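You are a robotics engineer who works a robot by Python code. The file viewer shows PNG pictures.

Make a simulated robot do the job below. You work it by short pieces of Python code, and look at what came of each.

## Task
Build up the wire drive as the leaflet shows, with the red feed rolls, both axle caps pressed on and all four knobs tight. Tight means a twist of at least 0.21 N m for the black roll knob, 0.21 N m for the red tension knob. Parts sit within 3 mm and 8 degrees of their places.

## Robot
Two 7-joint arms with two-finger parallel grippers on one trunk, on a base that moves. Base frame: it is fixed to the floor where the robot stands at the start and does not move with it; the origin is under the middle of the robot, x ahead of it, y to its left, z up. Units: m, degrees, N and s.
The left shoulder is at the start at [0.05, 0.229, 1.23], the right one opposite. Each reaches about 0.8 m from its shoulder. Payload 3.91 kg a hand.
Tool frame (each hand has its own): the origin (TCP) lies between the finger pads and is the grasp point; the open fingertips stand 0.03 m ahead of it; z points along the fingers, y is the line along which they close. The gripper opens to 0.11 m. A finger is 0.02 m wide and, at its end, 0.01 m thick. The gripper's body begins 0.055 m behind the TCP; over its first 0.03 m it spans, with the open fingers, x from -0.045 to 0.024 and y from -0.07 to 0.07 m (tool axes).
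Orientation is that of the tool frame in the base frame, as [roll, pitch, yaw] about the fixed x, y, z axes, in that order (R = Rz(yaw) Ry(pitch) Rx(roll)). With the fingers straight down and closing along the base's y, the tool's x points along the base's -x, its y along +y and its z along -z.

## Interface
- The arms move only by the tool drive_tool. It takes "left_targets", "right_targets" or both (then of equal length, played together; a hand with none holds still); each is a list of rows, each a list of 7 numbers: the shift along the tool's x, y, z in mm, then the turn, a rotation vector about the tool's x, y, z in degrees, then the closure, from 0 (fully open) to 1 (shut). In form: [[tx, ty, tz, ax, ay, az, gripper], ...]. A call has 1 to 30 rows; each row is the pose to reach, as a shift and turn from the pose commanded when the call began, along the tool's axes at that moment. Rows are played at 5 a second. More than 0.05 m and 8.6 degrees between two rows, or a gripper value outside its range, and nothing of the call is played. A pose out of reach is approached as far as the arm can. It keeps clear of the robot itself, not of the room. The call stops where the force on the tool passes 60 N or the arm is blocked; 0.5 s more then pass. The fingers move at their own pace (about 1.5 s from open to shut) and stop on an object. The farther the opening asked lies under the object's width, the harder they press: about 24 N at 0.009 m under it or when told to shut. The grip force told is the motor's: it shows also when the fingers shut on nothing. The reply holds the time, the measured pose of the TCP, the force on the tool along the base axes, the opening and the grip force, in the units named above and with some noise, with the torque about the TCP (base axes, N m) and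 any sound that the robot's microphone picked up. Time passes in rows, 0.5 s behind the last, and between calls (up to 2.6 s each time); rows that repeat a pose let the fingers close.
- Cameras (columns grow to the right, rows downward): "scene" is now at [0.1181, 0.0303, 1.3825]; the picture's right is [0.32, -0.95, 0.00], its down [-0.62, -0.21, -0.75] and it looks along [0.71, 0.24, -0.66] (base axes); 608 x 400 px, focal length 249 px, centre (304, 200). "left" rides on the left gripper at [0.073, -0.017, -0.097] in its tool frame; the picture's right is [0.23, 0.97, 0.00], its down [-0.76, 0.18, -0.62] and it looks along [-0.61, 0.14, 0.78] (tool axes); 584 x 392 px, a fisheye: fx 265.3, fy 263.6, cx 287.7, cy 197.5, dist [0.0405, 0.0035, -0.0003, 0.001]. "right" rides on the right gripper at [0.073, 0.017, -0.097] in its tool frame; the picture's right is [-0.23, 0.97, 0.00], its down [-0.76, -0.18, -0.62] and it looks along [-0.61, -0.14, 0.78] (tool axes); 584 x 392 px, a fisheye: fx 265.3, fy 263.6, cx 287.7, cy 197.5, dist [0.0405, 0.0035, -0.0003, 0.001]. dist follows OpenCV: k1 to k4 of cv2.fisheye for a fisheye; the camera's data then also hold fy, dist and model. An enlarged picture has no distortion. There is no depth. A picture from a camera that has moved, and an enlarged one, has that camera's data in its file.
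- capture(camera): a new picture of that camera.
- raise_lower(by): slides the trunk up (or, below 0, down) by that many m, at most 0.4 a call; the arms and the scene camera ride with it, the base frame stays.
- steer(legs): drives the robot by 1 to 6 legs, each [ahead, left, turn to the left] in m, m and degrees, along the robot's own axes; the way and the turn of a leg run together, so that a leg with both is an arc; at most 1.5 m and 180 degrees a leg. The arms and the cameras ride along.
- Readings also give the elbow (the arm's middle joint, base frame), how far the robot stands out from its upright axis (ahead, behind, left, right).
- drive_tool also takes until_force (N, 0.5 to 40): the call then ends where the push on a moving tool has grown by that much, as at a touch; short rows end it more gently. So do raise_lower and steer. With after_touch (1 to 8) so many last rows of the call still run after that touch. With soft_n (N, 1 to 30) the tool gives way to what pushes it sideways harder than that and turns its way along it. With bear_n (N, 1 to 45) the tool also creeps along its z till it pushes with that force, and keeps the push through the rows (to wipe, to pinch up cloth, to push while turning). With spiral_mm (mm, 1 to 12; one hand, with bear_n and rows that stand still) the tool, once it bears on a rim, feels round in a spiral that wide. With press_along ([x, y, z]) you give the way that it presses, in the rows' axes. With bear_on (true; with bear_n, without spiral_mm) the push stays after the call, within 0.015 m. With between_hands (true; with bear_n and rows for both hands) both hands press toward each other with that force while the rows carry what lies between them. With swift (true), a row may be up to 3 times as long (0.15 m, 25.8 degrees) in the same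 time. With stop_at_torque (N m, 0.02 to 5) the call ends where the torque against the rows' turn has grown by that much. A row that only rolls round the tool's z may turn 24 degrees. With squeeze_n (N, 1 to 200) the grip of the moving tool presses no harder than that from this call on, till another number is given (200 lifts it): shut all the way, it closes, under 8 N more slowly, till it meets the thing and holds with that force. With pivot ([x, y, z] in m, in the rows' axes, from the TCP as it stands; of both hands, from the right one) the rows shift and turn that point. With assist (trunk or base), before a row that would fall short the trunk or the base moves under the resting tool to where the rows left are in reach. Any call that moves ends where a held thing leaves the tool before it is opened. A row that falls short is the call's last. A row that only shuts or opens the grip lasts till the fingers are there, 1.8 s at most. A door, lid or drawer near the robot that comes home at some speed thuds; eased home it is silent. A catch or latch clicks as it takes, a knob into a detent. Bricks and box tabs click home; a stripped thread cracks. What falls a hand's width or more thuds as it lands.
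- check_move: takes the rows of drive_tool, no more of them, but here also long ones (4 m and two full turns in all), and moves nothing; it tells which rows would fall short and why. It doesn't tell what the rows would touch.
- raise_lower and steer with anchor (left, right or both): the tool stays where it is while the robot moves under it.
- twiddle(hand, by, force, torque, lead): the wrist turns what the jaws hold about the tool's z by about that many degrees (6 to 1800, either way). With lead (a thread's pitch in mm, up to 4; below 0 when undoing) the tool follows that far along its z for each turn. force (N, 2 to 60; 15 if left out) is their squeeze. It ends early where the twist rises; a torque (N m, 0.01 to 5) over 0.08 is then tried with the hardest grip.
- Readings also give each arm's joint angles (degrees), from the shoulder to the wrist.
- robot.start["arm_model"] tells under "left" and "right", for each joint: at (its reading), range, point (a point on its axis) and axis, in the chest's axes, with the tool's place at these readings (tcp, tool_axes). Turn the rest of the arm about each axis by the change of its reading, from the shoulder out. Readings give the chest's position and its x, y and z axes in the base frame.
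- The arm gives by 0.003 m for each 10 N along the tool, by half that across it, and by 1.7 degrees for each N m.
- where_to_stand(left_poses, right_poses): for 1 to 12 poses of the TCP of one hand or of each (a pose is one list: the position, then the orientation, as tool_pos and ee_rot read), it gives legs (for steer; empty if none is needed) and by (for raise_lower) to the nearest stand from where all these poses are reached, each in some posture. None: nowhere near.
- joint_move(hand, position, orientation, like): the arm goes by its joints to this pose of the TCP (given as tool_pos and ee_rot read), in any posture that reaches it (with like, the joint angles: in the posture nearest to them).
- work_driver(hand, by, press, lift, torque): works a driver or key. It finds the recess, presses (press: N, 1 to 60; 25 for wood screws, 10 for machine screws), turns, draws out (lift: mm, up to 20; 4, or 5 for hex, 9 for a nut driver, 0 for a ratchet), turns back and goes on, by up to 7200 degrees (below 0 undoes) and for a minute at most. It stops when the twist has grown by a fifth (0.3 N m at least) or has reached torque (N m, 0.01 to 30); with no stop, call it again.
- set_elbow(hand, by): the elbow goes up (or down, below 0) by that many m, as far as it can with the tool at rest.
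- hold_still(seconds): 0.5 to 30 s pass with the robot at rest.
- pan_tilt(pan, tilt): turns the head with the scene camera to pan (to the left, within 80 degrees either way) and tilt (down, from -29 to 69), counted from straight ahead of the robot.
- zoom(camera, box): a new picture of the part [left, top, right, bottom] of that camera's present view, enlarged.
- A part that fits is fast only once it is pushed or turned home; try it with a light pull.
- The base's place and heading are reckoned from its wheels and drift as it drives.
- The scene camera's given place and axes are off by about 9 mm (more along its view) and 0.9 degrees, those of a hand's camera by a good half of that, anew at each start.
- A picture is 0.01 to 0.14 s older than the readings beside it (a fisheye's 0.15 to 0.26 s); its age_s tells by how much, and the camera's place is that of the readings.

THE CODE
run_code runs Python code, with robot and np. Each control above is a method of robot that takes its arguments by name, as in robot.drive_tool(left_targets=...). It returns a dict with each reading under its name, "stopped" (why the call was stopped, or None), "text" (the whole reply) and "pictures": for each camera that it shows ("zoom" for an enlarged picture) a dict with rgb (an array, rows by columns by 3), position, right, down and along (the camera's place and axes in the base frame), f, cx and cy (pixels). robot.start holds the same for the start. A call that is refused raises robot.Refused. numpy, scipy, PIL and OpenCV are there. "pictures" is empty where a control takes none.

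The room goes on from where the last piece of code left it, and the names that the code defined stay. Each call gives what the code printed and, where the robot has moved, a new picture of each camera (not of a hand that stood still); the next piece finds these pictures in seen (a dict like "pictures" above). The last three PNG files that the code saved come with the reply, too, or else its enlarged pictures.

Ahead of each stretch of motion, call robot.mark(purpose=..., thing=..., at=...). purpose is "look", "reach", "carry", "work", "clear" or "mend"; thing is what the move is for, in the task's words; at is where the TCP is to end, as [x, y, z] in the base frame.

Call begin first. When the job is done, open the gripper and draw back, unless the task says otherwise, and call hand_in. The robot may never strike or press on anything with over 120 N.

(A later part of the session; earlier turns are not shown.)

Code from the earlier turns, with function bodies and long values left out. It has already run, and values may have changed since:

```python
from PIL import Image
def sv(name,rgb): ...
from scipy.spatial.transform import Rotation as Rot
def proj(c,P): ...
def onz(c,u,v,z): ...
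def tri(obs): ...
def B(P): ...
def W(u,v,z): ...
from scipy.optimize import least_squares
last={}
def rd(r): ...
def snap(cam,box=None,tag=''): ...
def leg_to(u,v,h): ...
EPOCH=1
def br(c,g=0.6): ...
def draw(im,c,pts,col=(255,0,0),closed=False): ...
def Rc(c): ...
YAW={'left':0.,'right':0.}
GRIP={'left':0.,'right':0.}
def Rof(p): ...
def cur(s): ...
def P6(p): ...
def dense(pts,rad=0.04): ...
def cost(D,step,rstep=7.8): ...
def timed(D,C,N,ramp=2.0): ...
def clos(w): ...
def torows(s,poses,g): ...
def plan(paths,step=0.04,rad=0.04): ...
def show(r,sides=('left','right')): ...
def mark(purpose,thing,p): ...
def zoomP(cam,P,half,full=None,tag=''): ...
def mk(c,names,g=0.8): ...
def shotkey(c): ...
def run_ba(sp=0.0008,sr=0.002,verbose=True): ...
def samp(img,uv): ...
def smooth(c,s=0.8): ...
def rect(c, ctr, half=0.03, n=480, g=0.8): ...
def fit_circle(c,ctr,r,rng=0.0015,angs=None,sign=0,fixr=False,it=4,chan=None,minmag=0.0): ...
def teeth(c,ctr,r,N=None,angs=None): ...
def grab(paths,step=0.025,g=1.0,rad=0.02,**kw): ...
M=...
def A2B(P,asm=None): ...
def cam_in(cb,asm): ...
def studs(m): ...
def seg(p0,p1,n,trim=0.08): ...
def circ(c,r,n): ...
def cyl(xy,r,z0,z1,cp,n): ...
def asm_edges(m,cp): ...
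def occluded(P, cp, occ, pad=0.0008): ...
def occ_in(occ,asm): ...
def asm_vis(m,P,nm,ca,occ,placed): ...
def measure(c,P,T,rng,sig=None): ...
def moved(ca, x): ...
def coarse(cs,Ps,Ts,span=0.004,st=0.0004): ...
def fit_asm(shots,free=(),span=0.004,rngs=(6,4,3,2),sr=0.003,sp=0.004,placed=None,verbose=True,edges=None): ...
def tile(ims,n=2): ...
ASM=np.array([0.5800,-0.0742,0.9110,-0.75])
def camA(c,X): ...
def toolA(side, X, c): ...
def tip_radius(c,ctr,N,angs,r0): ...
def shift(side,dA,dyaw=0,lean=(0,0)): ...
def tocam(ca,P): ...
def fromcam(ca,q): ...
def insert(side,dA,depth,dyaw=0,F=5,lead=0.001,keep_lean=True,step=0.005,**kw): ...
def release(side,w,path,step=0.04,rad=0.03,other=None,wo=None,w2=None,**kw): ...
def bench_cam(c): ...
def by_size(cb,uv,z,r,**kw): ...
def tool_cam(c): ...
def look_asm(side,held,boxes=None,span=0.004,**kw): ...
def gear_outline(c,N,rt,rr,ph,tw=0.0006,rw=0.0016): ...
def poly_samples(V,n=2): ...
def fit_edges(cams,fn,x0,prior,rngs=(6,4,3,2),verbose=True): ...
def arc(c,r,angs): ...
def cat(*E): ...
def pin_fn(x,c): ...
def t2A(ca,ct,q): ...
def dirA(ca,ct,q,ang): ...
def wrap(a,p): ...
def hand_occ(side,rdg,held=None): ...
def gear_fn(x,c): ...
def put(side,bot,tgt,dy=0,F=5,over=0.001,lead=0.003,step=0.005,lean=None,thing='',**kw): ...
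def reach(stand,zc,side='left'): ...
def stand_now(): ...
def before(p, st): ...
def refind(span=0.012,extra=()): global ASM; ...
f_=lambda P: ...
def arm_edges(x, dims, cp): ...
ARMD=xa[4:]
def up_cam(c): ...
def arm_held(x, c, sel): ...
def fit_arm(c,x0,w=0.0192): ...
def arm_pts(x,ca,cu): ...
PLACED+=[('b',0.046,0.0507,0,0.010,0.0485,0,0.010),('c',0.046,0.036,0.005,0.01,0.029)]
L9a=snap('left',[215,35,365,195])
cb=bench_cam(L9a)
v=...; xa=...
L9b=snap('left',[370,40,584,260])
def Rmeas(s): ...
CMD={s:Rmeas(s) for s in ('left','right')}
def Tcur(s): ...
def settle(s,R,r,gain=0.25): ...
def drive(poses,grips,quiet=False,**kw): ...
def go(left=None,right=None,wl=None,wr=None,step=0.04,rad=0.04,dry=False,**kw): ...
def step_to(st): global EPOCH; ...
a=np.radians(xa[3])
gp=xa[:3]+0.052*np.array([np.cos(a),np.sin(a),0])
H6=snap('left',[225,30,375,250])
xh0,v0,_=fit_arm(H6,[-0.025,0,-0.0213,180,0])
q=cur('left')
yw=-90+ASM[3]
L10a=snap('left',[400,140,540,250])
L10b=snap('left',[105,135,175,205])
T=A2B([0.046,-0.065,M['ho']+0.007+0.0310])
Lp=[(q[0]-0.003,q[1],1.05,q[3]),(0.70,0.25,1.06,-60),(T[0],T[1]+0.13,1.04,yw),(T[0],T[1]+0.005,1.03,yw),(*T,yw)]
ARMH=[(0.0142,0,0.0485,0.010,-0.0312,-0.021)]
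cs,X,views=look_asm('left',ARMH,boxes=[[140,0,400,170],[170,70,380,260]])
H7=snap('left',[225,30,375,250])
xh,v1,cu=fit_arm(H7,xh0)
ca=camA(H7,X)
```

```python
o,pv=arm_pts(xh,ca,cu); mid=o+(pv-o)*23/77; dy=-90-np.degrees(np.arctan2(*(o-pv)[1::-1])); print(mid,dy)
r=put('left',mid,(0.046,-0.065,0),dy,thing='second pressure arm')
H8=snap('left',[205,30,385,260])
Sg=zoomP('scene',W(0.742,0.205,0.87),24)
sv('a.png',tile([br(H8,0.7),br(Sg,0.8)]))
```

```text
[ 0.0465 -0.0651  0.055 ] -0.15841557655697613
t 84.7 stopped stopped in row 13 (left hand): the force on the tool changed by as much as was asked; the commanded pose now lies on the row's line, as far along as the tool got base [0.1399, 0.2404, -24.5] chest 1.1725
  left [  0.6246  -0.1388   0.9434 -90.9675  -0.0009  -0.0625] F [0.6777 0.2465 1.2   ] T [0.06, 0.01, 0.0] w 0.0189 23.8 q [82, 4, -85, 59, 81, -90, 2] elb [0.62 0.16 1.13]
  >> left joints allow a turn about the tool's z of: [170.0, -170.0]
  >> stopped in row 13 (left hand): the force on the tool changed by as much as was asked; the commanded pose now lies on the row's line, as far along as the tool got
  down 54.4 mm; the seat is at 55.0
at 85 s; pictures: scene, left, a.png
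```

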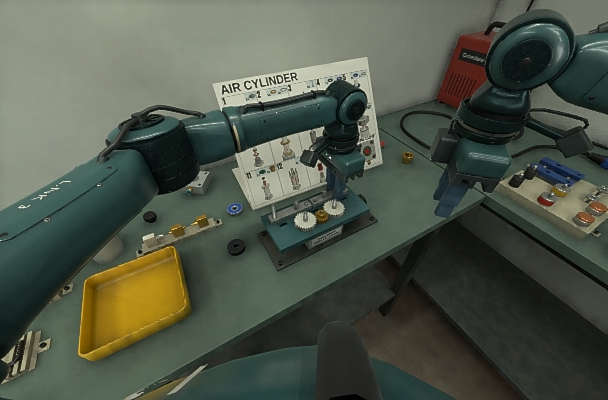

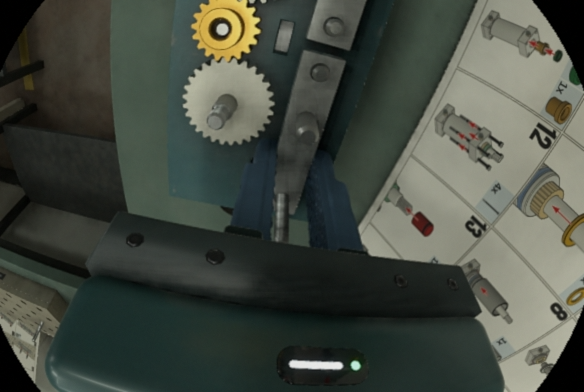

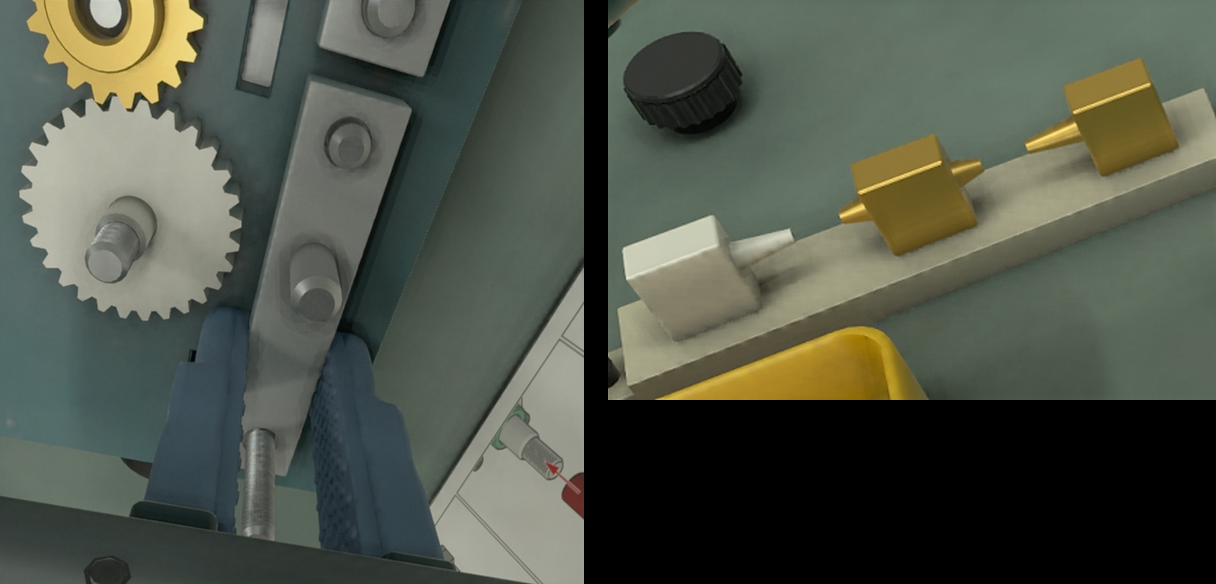

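```python
PLACED+=[('b',0.046,-0.0507,0,0.010,0.0485,0,0.010),('c',0.046,-0.036,0.005,0.01,0.029)]
cb=bench_cam(Sg)
for z in (0.88,0.885): print([onz(cb,u-608,v,z).round(4) for u,v in ((671,247),(897,165),(1105,85))])
q=cur('left')
Lp=[(q[0],q[1],1.03,q[3]),(0.66,0.10,1.04,-90),(0.741,0.205,1.02,-90),(0.741,0.205,0.97,-90)]
if go(left=Lp+[(0.741,0.205,0.9,-90)],dry=True):
    mark("reach","middle guide",Lp[-1]); r=release('left',0.026,Lp,w2=0.028)
    L11=snap('left'); L11a=snap('left',[230,10,370,210]); Sg=zoomP('scene',W(0.742,0.205,0.87),24)
    sv('a.png',tile([br(L11a,0.8),br(Sg,0.8)]))
```

```text
[array([0.7481, 0.2603, 0.88  ]), array([0.7465, 0.2045, 0.88  ]), array([0.7466, 0.1491, 0.88  ])]
[array([0.7429, 0.2589, 0.885 ]), array([0.7413, 0.2038, 0.885 ]), array([0.7414, 0.149 , 0.885 ])]
16 rows: every row is in reach
t 88.6 stopped None base [0.1399, 0.2404, -24.5] chest 1.174
  left [  0.7402   0.2057   0.9677 -89.975   -0.025   -0.025 ] F [-0.2368 -0.9715 -0.6   ] T [-0.03, -0.02, 0.01] w 0.0279 0.1 q [76, 68, -76, 108, 86, -92, -13] elb [0.65 0.49 1.15]
  >> left joints allow a turn about the tool's z of: [160.0, -180.0]
at 89 s; pictures: scene, left, a.png
```

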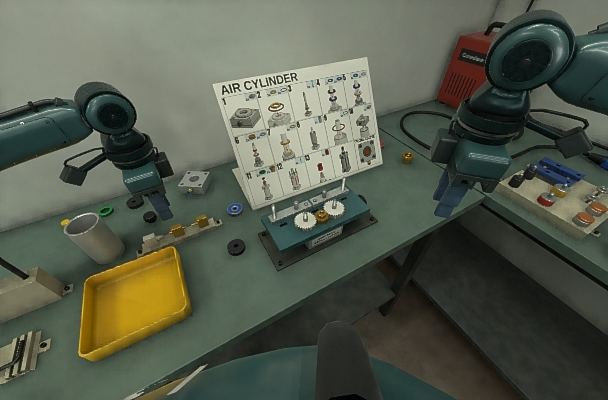

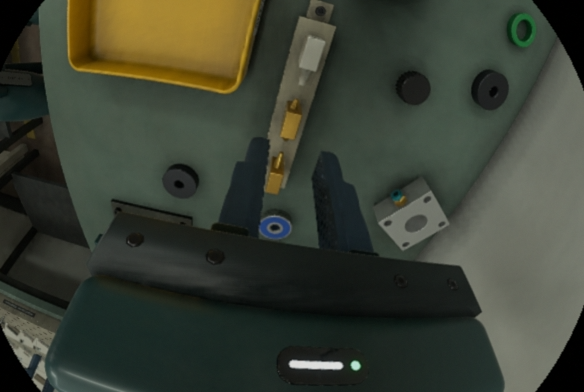

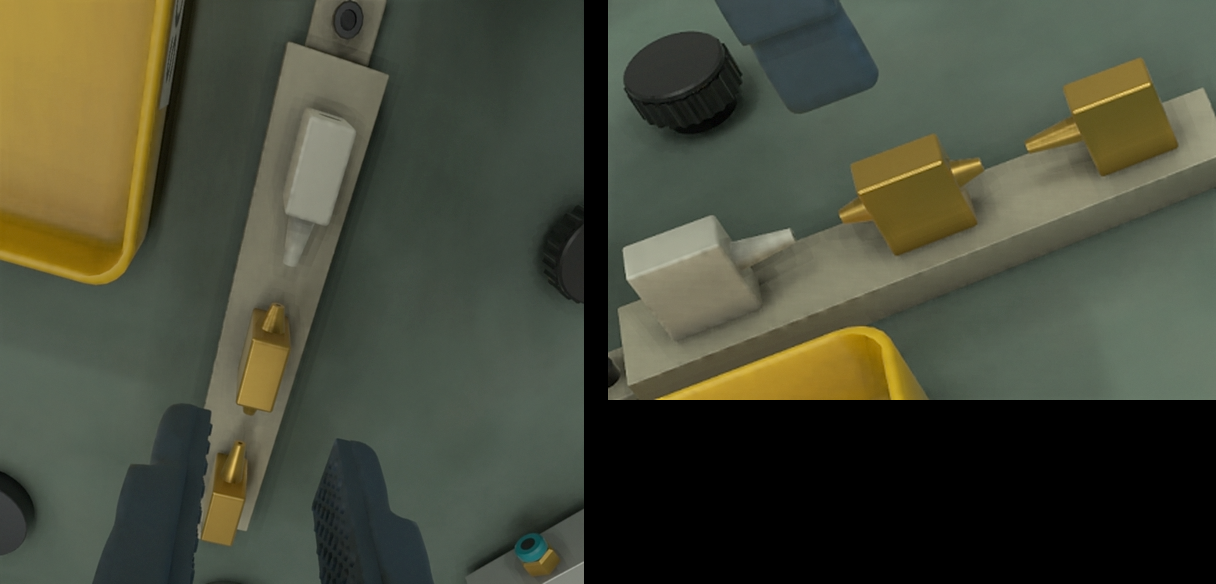

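```python
L11b=snap('left',[262,92,322,152]); L11c=snap('left',[282,30,342,90]); L11d=snap('left',[248,145,308,205])
Sg1=zoomP('scene',W(0.742,0.204,0.875),14)
sv('a.png',tile([br(L11b,0.7),br(L11c,0.7),br(L11d,0.7),br(Sg1,0.7)]))
```

```text
at 89 s; pictures: a.png
```

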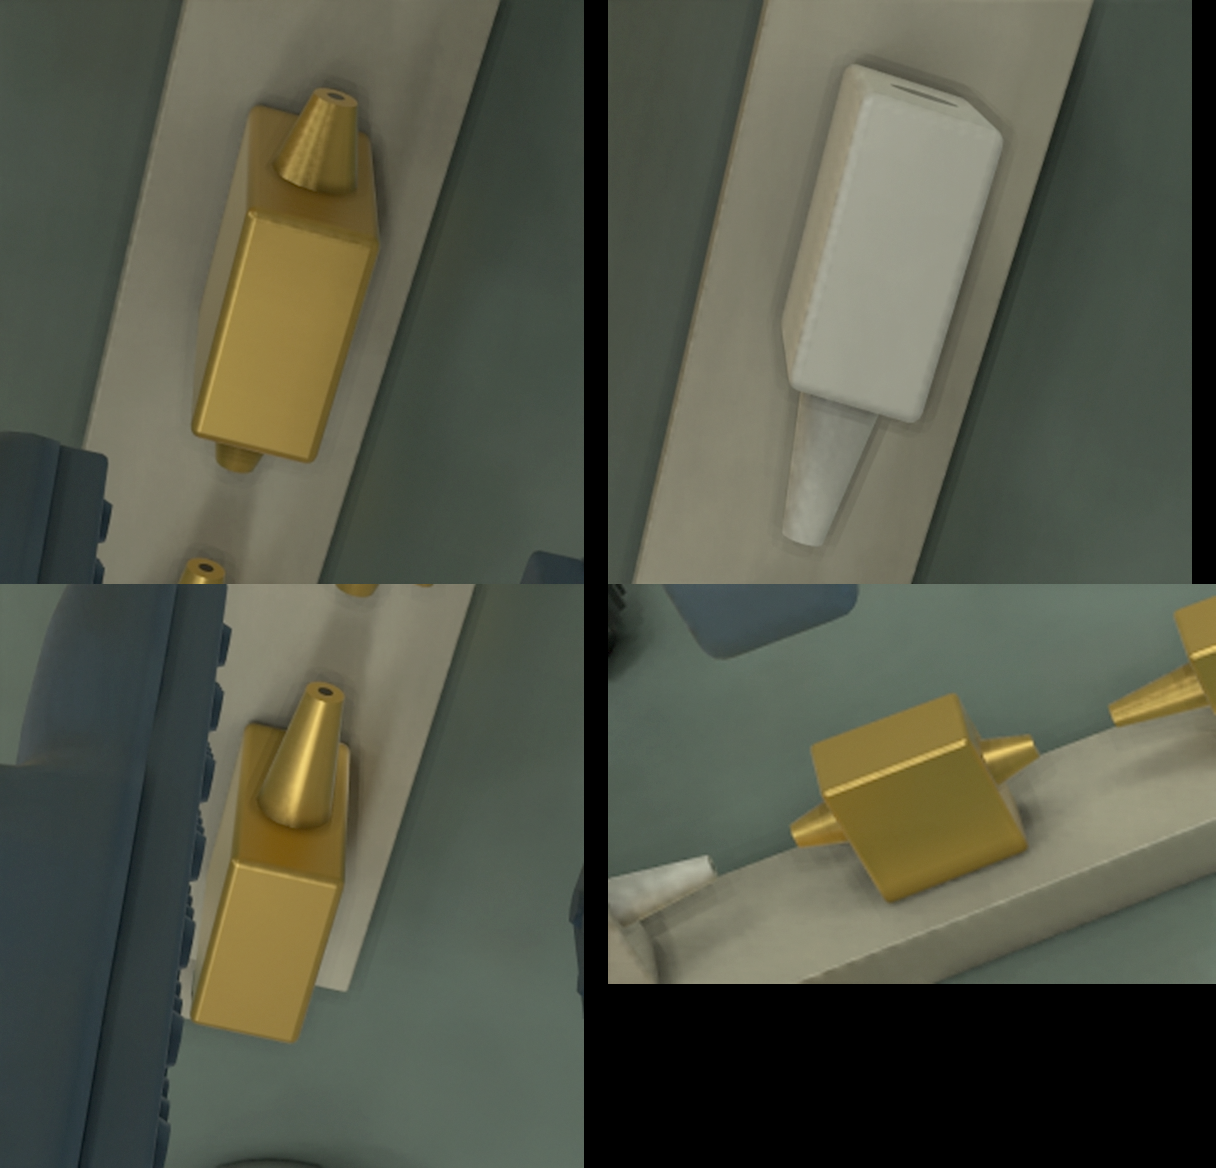

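```python
a=bench_cam(L11b); b=bench_cam(Sg1)
G={}
for n,p,s in [('FL',(247,209),(214,212)),('BL',(381,241),(201,162)),('BR',(315,466),(350,108)),('FR',(190,436),(361,154)),('bFL',(250,103),(280,321))]:
    G[n],e=tri([(a,*p),(b,*s)]); print(n,G[n],np.round(np.array(e)*1000,2))
zt=np.mean([G[n][2] for n in ('FL','BL','BR','FR')])
def quad(c,pts,z):
    Q=np.array([onz(c,*p,z) for p in pts]); e=(Q[0]+Q[1]-Q[2]-Q[3])/2; f=(Q[1]+Q[2]-Q[0]-Q[3])/2
    return Q.mean(0),np.linalg.norm(e),np.linalg.norm(f),np.degrees(np.arctan2(e[1],e[0]))
gM=quad(a,[(247,209),(381,241),(315,466),(190,436)],zt); print(gM)
gW=quad(bench_cam(L11c),[(866-608,90),(1008-608,133),(918-608,427),(787-608,387)],zt); print(gW)
gO=quad(bench_cam(L11d),[(232,858-584),(344,880-584),(298,1045-584),(190,1021-584)],zt); print(gO)
print('nozzle',tri([(a,338,96),(b,793-608,836-584)]))
```

```text
FL [0.7341 0.2147 0.887 ] [0.43 0.43]
BL [0.746  0.2146 0.8865] [0.35 0.35]
BR [0.7459 0.1926 0.8861] [0.34 0.34]
FR [0.734  0.1931 0.8872] [0.56 0.56]
bFL [0.734  0.2147 0.8595] [0.38 0.38]
(array([0.7398, 0.2042, 0.8867]), np.float64(0.021707261336526493), np.float64(0.01182415124463005), np.float64(89.5072900929638))
(array([0.7407, 0.2594, 0.8867]), np.float64(0.02194371427674757), np.float64(0.011834657054055325), np.float64(88.74223698526839))
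(array([0.7389, 0.149 , 0.8867]), np.float64(0.02172978436108172), np.float64(0.011712235808010764), np.float64(89.62934168170341))
nozzle (array([0.7404, 0.2221, 0.8752]), [0.000343866967791447, 0.0003438669677914821])
at 89 s; pictures: none, as the robot has not moved
```

```python
Lp=[(gM[0][0],gM[0][1],zt+0.0228,-90.8)]
mark("reach","middle guide",Lp[-1]); r=grab({'left':Lp})
H9=snap('left',[245,105,335,195]); sv('b.png',br(H9,0.7))
if 0.008<r['left_grip_width']<0.0135:
    q=cur('left'); T=A2B([0.026,0,0.010+0.012+0.0275+0.0228]); yw=-90+ASM[3]
    Lp=[(q[0],q[1],1.0,q[3]),(0.64,0.07,1.045,yw),(T[0],T[1],1.04,yw),(*T,yw)]
    mark("carry","middle guide",Lp[-1]); r=go(left=Lp,rad=0.04)
    GDH=[(0,0,0.019,0.006,-0.06,-0.022)]
    cs,X,views=look_asm('left',GDH,boxes=[[140,0,420,170],[170,70,380,260]]); H10=snap('left',[245,95,335,195]); 
    sv('a.png',tile(views+[br(H10,0.7)]))
```

```text
t 90.6 stopped None base [0.1399, 0.2404, -24.5] chest 1.1737
  left [  0.7408   0.2032   0.9098 -90.825   -0.0246   0.0254] F [-1.0402 -0.4669  1.1   ] T [-0.01, 0.02, -0.01] w 0.0112 24.2 q [72, 67, -81, 106, 81, -84, -14] elb [0.65 0.49 1.13]
  >> left joints allow a turn about the tool's z of: [150.0, -180.0]
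t 93.8 stopped None base [0.1399, 0.2403, -24.5] chest 1.1742
  left [  0.6042  -0.0744   0.986  -90.8899  -0.0246   0.0254] F [ 0.5356 -0.3364 -0.4   ] T [-0.02, 0.01, 0.01] w 0.0112 23.4 q [84, 16, -81, 83, 84, -96, 13] elb [0.66 0.22 1.15]
  >> left joints allow a turn about the tool's z of: [180.0, -160.0]
shot left [ 0.97 -0.98  3.23] [ 0.36 -0.21  0.04] sd [0.18 0.17 0.1 ] n 278
median px 0.31526301994654476
at 94 s; pictures: scene, left, b.png, a.png
```

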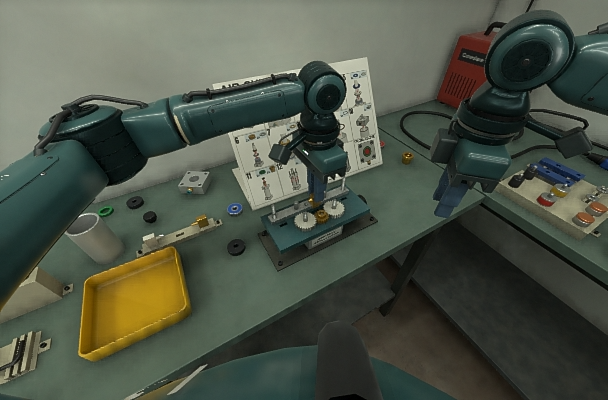

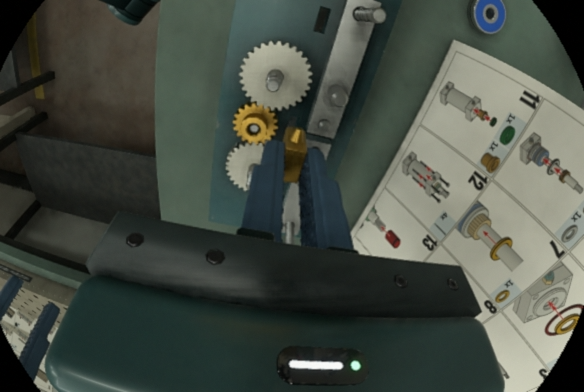

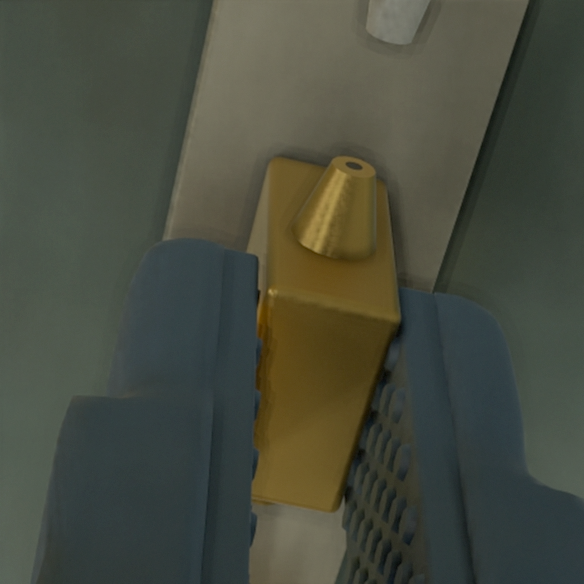

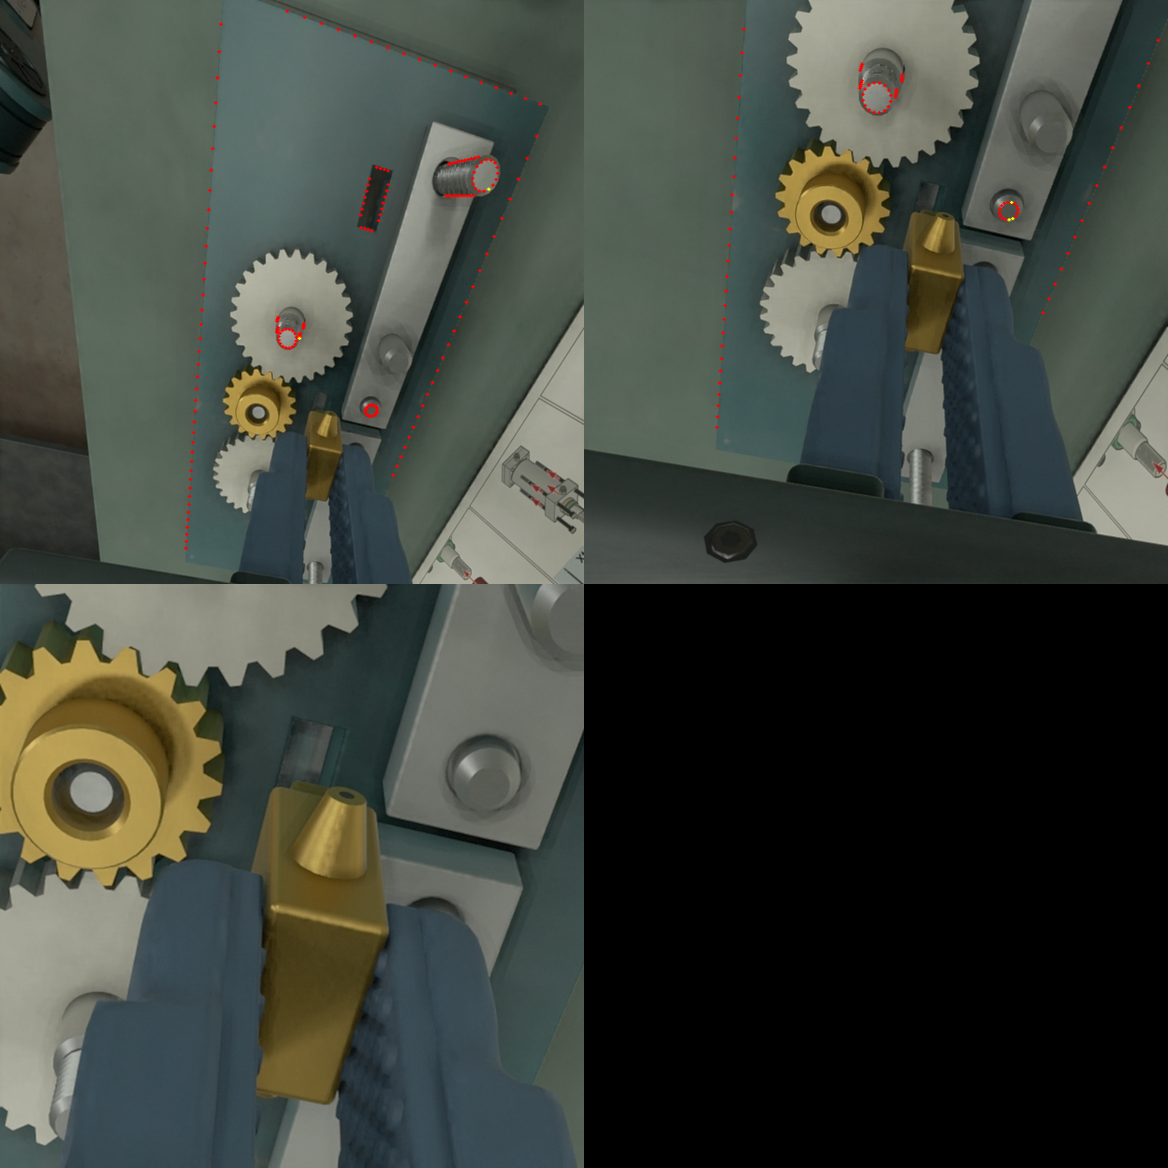

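```python
def scene_fit(P,half=14,held=None,side='left'):
    full=snap('scene'); a=zoomP('scene',W(*A2B([0.02,0,0])),44,full); b=zoomP('scene',W(*A2B(P)),half,full)
    m,XS,vs=fit_asm([([a,b],hand_occ(side,last,held))],span=0.004); return camA(b,XS[0]),vs
cS,vs=scene_fit([0.026,0,0.02],held=GDH)
def boxpts(c,yaw,L=0.022,Wd=0.012,H=0.0275):
    R=Rot.from_euler('z',yaw,degrees=True).as_matrix(); return lambda l,w,h:np.array(c)+R@np.array([l*L/2,w*Wd/2,-h*H])
def draw_guide(im,cam,c,yaw,H=0.0275,th=0.008):
    f=boxpts(c,yaw,H=H)
    for h in (0,1): draw(im,cam,[f(-1,-1,h),f(1,-1,h),f(1,1,h),f(-1,1,h)],closed=True)
    for l in (-1,1):
        for w in (-1,1): draw(im,cam,[f(l,w,0),f(l,w,1)])
    g=boxpts(np.array(c)-[0,0,H],yaw,0.016,0.006,th); draw(im,cam,[g(-1,-1,1),g(1,-1,1),g(1,1,1),g(-1,1,1)],(0,255,255),True)
ca=camA(H10,X); cu=up_cam(H10)
Q=quad(cu,[(269,907-584),(391,933-584),(335,1106-584),(229,1086-584)],-0.0228); print(Q)
top=t2A(ca,cu,[0,0,-0.0228]); print(top)
ims=[]
for cam in (ca,cS):
    im=br(cam,0.7).copy(); draw_guide(im,cam,top,90); ims.append(im)
sv('a.png',tile(ims+[br(cS,0.7),vs[0]]))
```

```text
shot scene [-2.17 -0.49  0.43] [-0.01 -0.32  0.14] sd [0.46 0.42 0.48] n 343
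median px 0.18455452192472524
(array([-0.0005, -0.0004, -0.0228]), np.float64(0.02142520654130055), np.float64(0.011845522092957396), np.float64(1.0087607577763222))
[ 0.0258 -0.0005  0.054 ]
at 94 s; pictures: a.png
```

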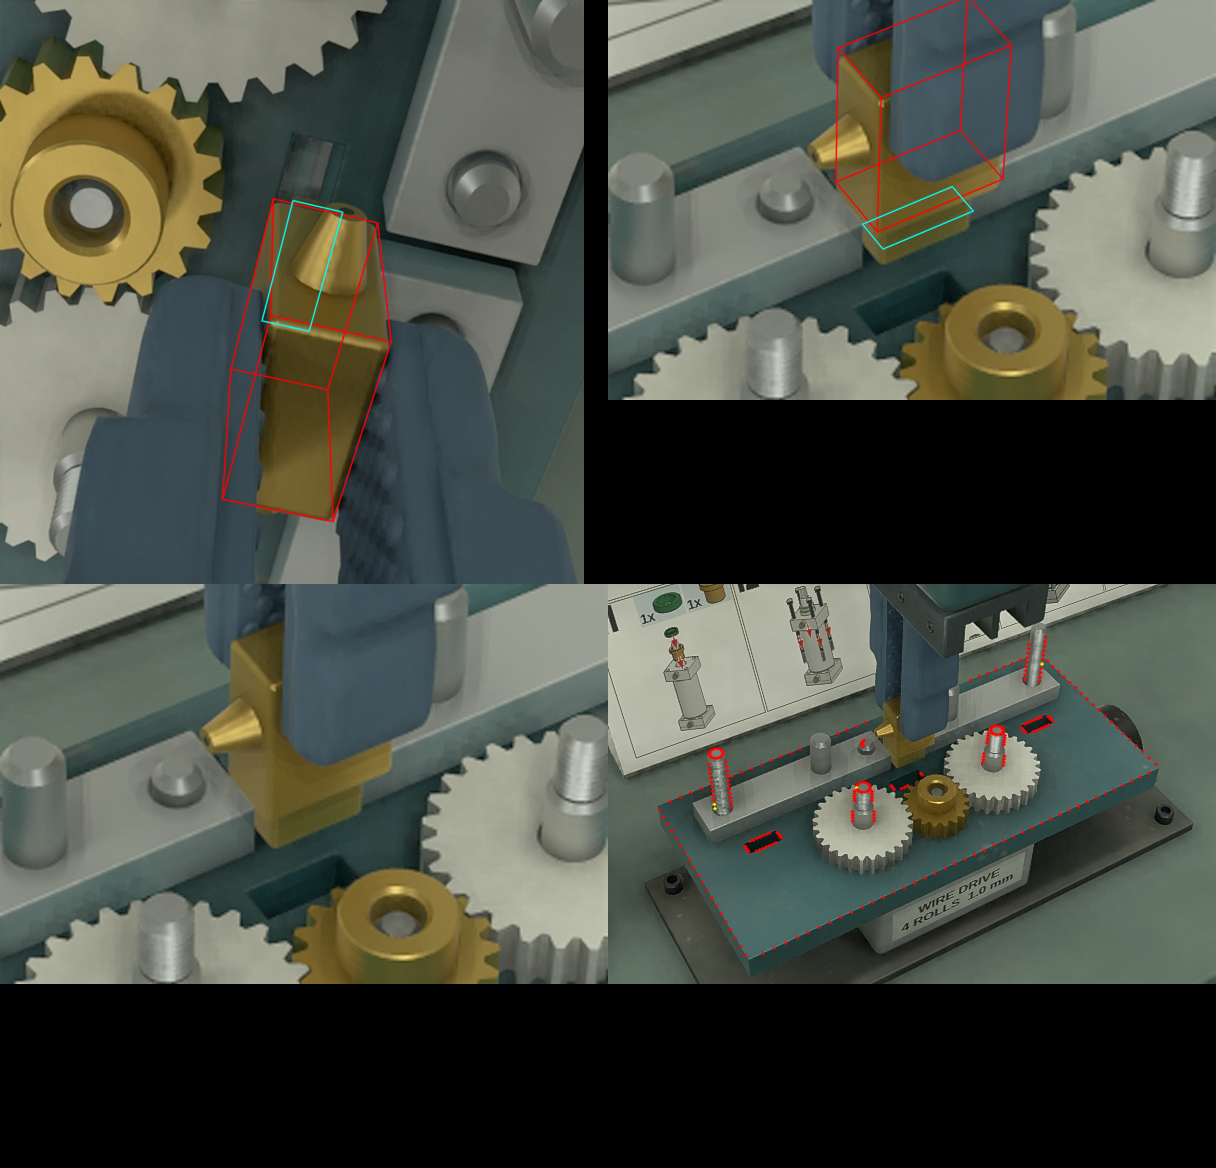

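```python
print(dirA(ca,cu,[0,0,-0.0228],0))
r=put('left',(0.0256,-0.0007,0.0265),(0.026,0,0),0,thing='middle guide')
H11=snap('left',[235,85,345,205]); S6=zoomP('scene',W(*A2B([0.026,0,0.015])),16); sv('a.png',tile([br(H11,0.7),br(S6,0.7)]))
```

```text
90.02415686399046
t 95.6 stopped None base [0.1399, 0.2403, -24.5] chest 1.1743
  left [  0.6046  -0.0745   0.9612 -90.8899  -0.0246   0.0254] F [-0.886  -1.9455  2.5   ] T [-0.03, -0.03, 0.01] w 0.0112 23.8 q [82, 17, -83, 83, 81, -94, 13] elb [0.66 0.22 1.13]
  >> left joints allow a turn about the tool's z of: [180.0, -160.0]
  down 24.8 mm; the seat is at 26.5
at 96 s; pictures: scene, left, a.png
```

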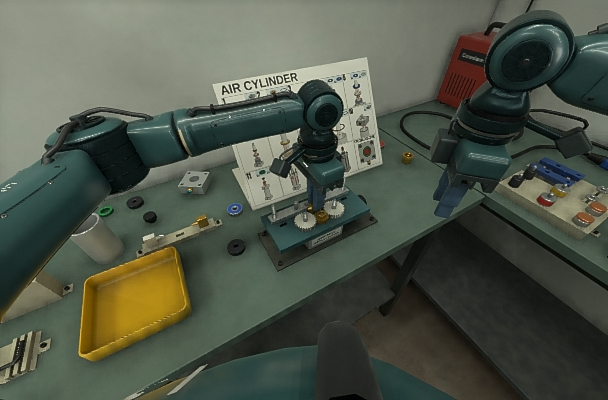

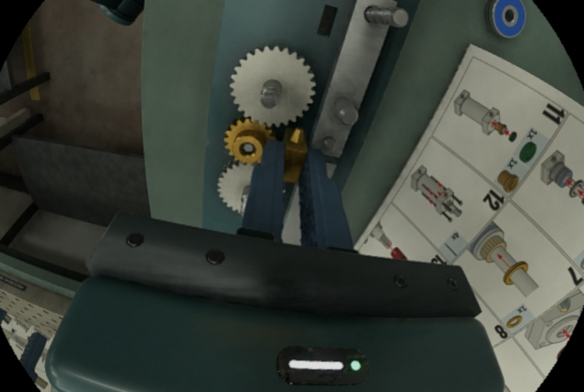

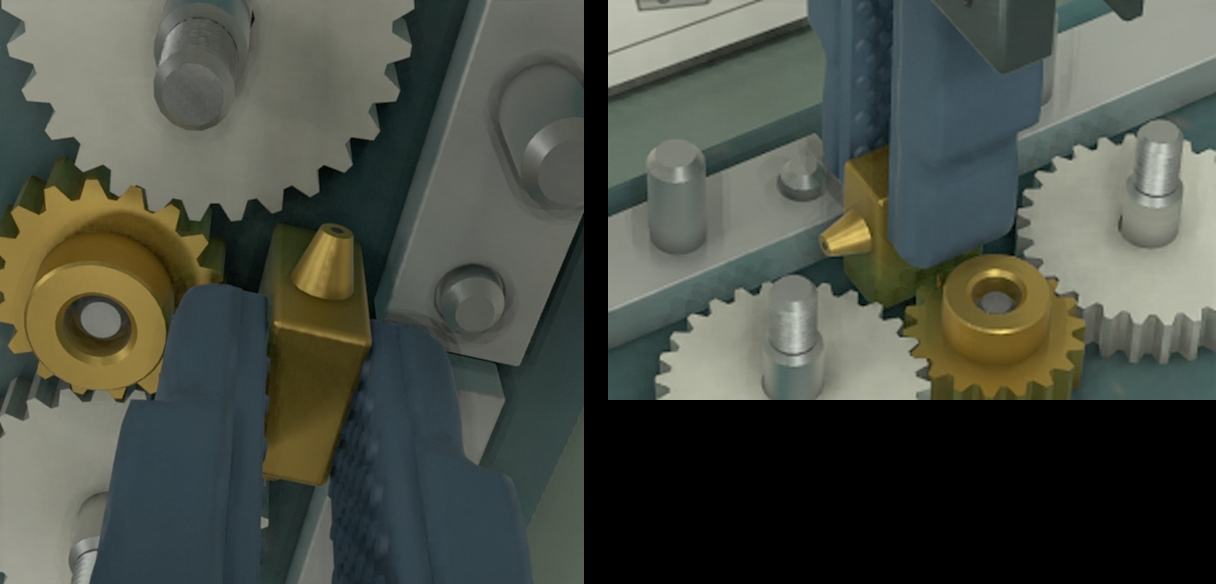

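```python
cs,X,views=look_asm('left',GDH,boxes=[[140,0,420,170],[170,70,380,260]]); top=t2A(camA(H11,X),up_cam(H11),[-0.0003,-0.0002,-0.0228]); print('top',top)
if top[2]<0.0287:
    PLACED+=[('b',0.026,0,0,0.006,0.011,0,0.0275),('b',0.026,0,0,0.0035,0.018,0.0125,0.0195)]
    q=cur('left'); gp=gO[0]+[0,0.007,0]
    Lp=[(q[0],q[1],1.03,q[3]),(0.65,0.08,1.035,-90.8),(gp[0],gp[1],1.0,-90.8),(gp[0],gp[1],0.945,-90.8)]
    mark("reach","brass outlet guide",Lp[-1]); r=release('left',0.018,Lp,w2=0.026,rad=0.03)
    L12=snap('left',[258,95,328,165]); cb=bench_cam(L12); im=br(L12,0.7).copy(); draw_guide(im,cb,gO[0],89.2); sv('a.png',im)
```

```text
shot left [ 0.49 -0.03  0.38] [ 0.19 -0.3  -0.02] sd [0.14 0.16 0.1 ] n 255
median px 0.36523565852978723
top [ 0.0262 -0.0004  0.0266]
t 99.2 stopped None base [0.14, 0.2404, -24.5] chest 1.1807
  left [  0.7401   0.1581   0.9404 -90.85    -0.0246   0.0254] F [0.9691 0.1755 0.7   ] T [0.0, -0.01, -0.01] w 0.0263 0.0 q [73, 59, -76, 102, 81, -90, -11] elb [0.67 0.45 1.13]
  >> left joints allow a turn about the tool's z of: [160.0, -180.0]
at 99 s; pictures: scene, left, a.png
```

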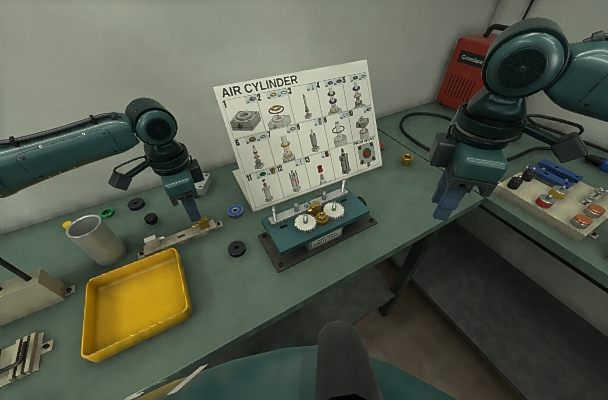

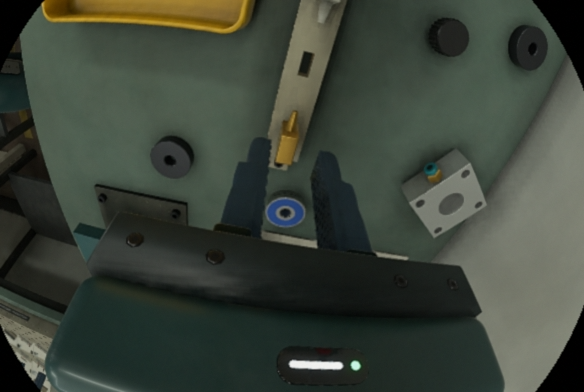

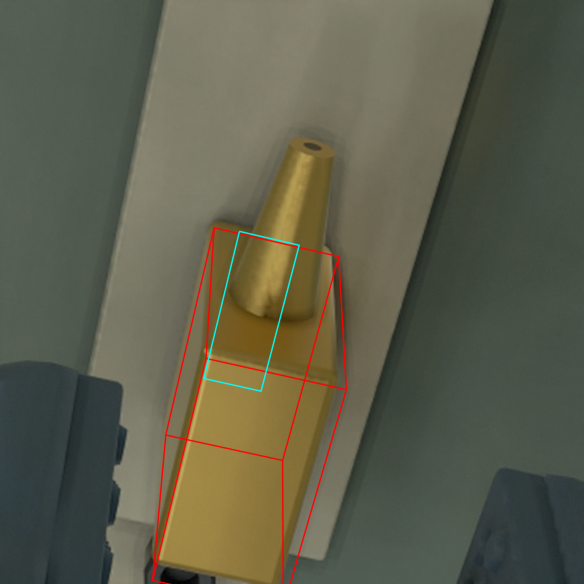

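```python
def pnp_t(cam,Pm,uv,x0,fixyaw=False):
    Pm=np.array(Pm,float); uv=np.array(uv,float)
    f=lambda x:np.r_[(proj(cam,Rot.from_euler('z',x[3],degrees=True).apply(Pm)+x[:3])-uv).ravel(),(x[3]-x0[3])/(0.01 if fixyaw else 1.0)]
    s=least_squares(f,x0,x_scale=[1e-3]*3+[1]); print('pnp',s.x,'res',np.round(s.fun,1)); return s.x
GL,GW,GHt=0.02175,0.01185,0.0273
GC=dict(FL=(GL/2,GW/2,0),BL=(GL/2,-GW/2,0),BR=(-GL/2,-GW/2,0),FR=(-GL/2,GW/2,0),bFL=(GL/2,GW/2,-GHt),bBL=(GL/2,-GW/2,-GHt))
L12b=snap('left',[258,108,328,178]); sv('a.png',np.array(Image.fromarray(br(L12b,0.7)).resize((1168,1168),Image.BICUBIC)))
print(pnp_t(bench_cam(L11b),list(GC.values()),[(247,209),(381,241),(315,466),(190,436),(250,103),(371,135)],[*gM[0],89.2]))
```

```text
pnp [ 0.7398  0.2039  0.8862 89.5709] res [-0.1 -0.6 -0.6  0.9  0.  -0.3 -0.1  0.4  1.   0.3 -0.1 -0.8  0.4]
[ 0.7398  0.2039  0.8862 89.5709]
at 99 s; pictures: a.png
```

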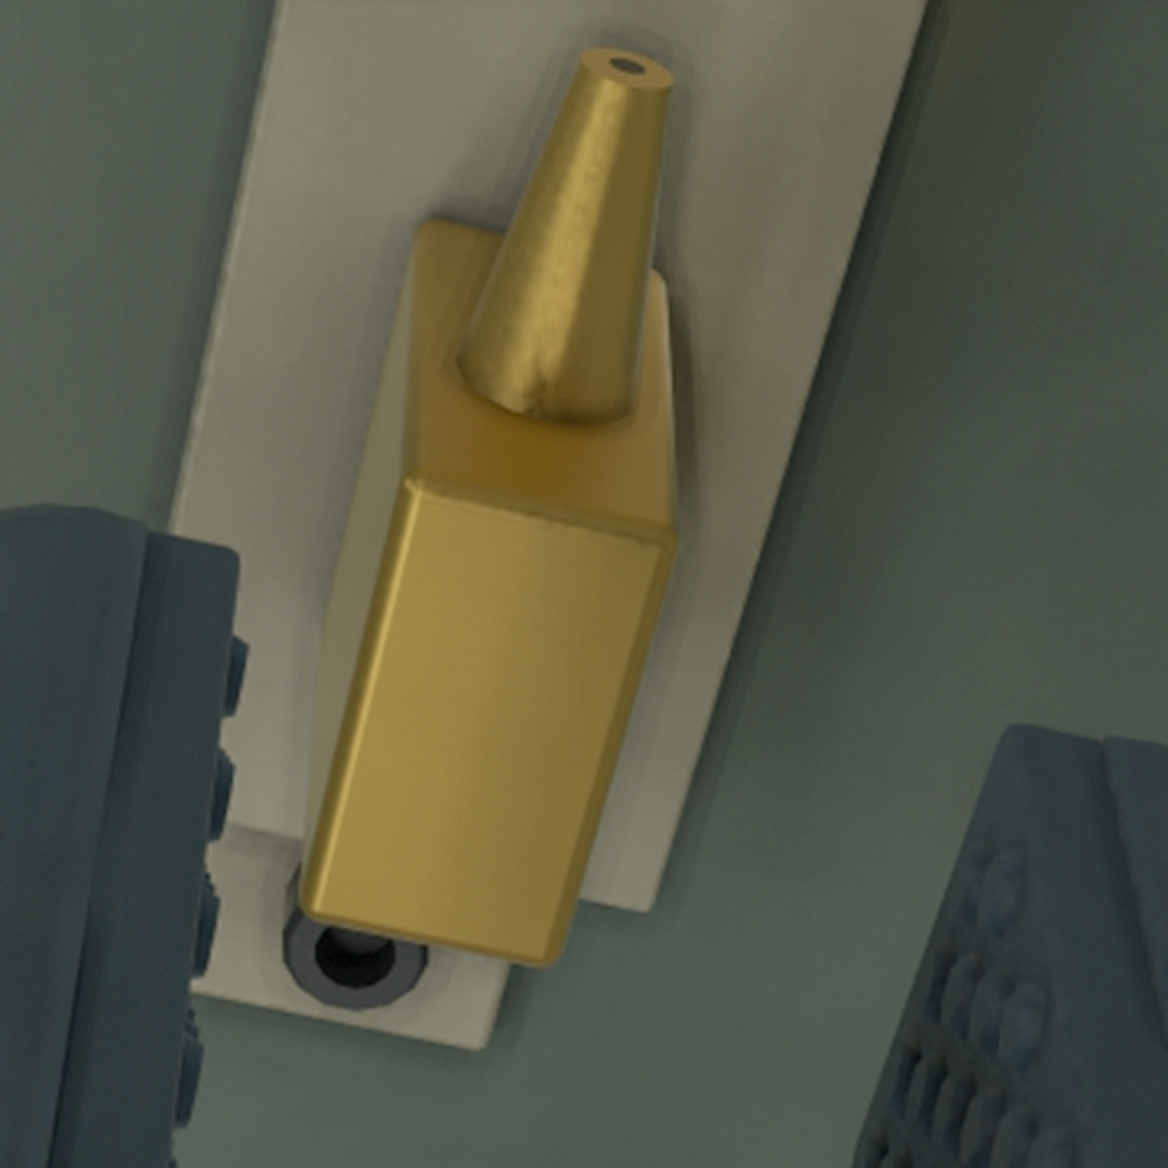

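```python
xo=pnp_t(bench_cam(L12b),list(GC.values()),np.array([(403,474),(681,533),(553,972),(297,916),(418,215),(667,272)])/2-0.25,[*gO[0],89.2])
def drive(poses,grips,quiet=False,**kw):
    r=rd(robot.drive_tool(**{s+'_targets':torows(s,poses[s],grips[s]) for s in poses},**kw))
    for s in ('left','right'):
        if s in poses:
            GRIP[s]=float(np.atleast_1d(grips[s])[-1]); settle(s,Rof(poses[s][-1]),r); YAW[s]=poses[s][-1][3]; YAW[s]=cur(s)[3]
            want=W(*poses[s][-1][:3]); e=last[s+'_tool_pos']-want; RAW[s]=B(last[s+'_tool_pos'])
            if r['stopped'] is None and np.linalg.norm(e)<0.007 and not any(k in kw for k in ('bear_n','soft_n')): last[s+'_tool_pos']=want+0.3*e
    if not quiet: show(r,list(poses))
    return r
RAW={}
Lp=[(xo[0],xo[1]+0.007,xo[2]+0.0185,-90.8)]
mark("reach","brass outlet guide",Lp[-1]); r=grab({'left':Lp})
if 0.008<r['left_grip_width']<0.0135:
    q=cur('left'); T=A2B([0.026,-0.071,0.008+0.012+0.0275+0.0185]); yw=-90+ASM[3]
    Lp=[(q[0],q[1],1.0,q[3]),(0.64,0.07,1.045,yw),(T[0],T[1],1.04,yw),(*T,yw)]
    mark("carry","brass outlet guide",Lp[-1]); r=go(left=Lp,rad=0.04)
    GDH=[(0,0,0.019,0.006,-0.057,-0.018)]
    cs,X,views=look_asm('left',GDH,boxes=[[140,0,420,170],[170,70,380,260]]); H10=snap('left',[245,110,340,210]); 
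    cS,vs=scene_fit([0.026,-0.078,0.02],held=GDH); ca=camA(H10,X); cu=up_cam(H10); top=t2A(ca,cu,[-0.007,0,-0.0185]); print(top)
    ims=[]
    for cam in (ca,cS):
        im=br(cam,0.7).copy(); draw_guide(im,cam,top,90,th=0.011); ims.append(im)
    sv('a.png',tile(ims+views))
```

```text
pnp [ 0.7386  0.1486  0.8833 89.1209] res [-0.4 -0.6 -0.3  1.2  1.1 -0.7 -0.6  0.2  0.5 -0.3 -0.1  0.1 -0.1]
t 101.1 stopped None base [0.14, 0.2404, -24.5] chest 1.1807
  left [  0.7382   0.1556   0.9025 -90.85     0.0004   0.025 ] F [-0.436  -0.0996  1.2   ] T [0.0, -0.02, 0.0] w 0.0114 24.0 q [69, 58, -78, 101, 78, -86, -11] elb [0.67 0.45 1.12]
  >> left joints allow a turn about the tool's z of: [160.0, -180.0]
t 104.5 stopped None base [0.1399, 0.2404, -24.5] chest 1.1804
  left [  0.6047  -0.1453   0.9781 -90.9149  -0.0246   0.0254] F [-0.7748 -0.2228 -1.    ] T [0.01, 0.01, 0.01] w 0.0114 23.9 q [85, 2, -83, 60, 82, -93, 5] elb [0.61 0.16 1.15]
  >> left joints allow a turn about the tool's z of: [170.0, -170.0]
shot left [3.46 0.7  1.51] [-0.58  1.44  0.35] sd [0.3  0.29 0.21] n 172
median px 0.3388202249978107
shot scene [-2.52  0.18 -0.92] [-0.14 -0.41  0.14] sd [0.4  0.44 0.48] n 313
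median px 0.2554172197045099
[ 0.0269 -0.0786  0.0495]
at 104 s; pictures: scene, left, a.png
```

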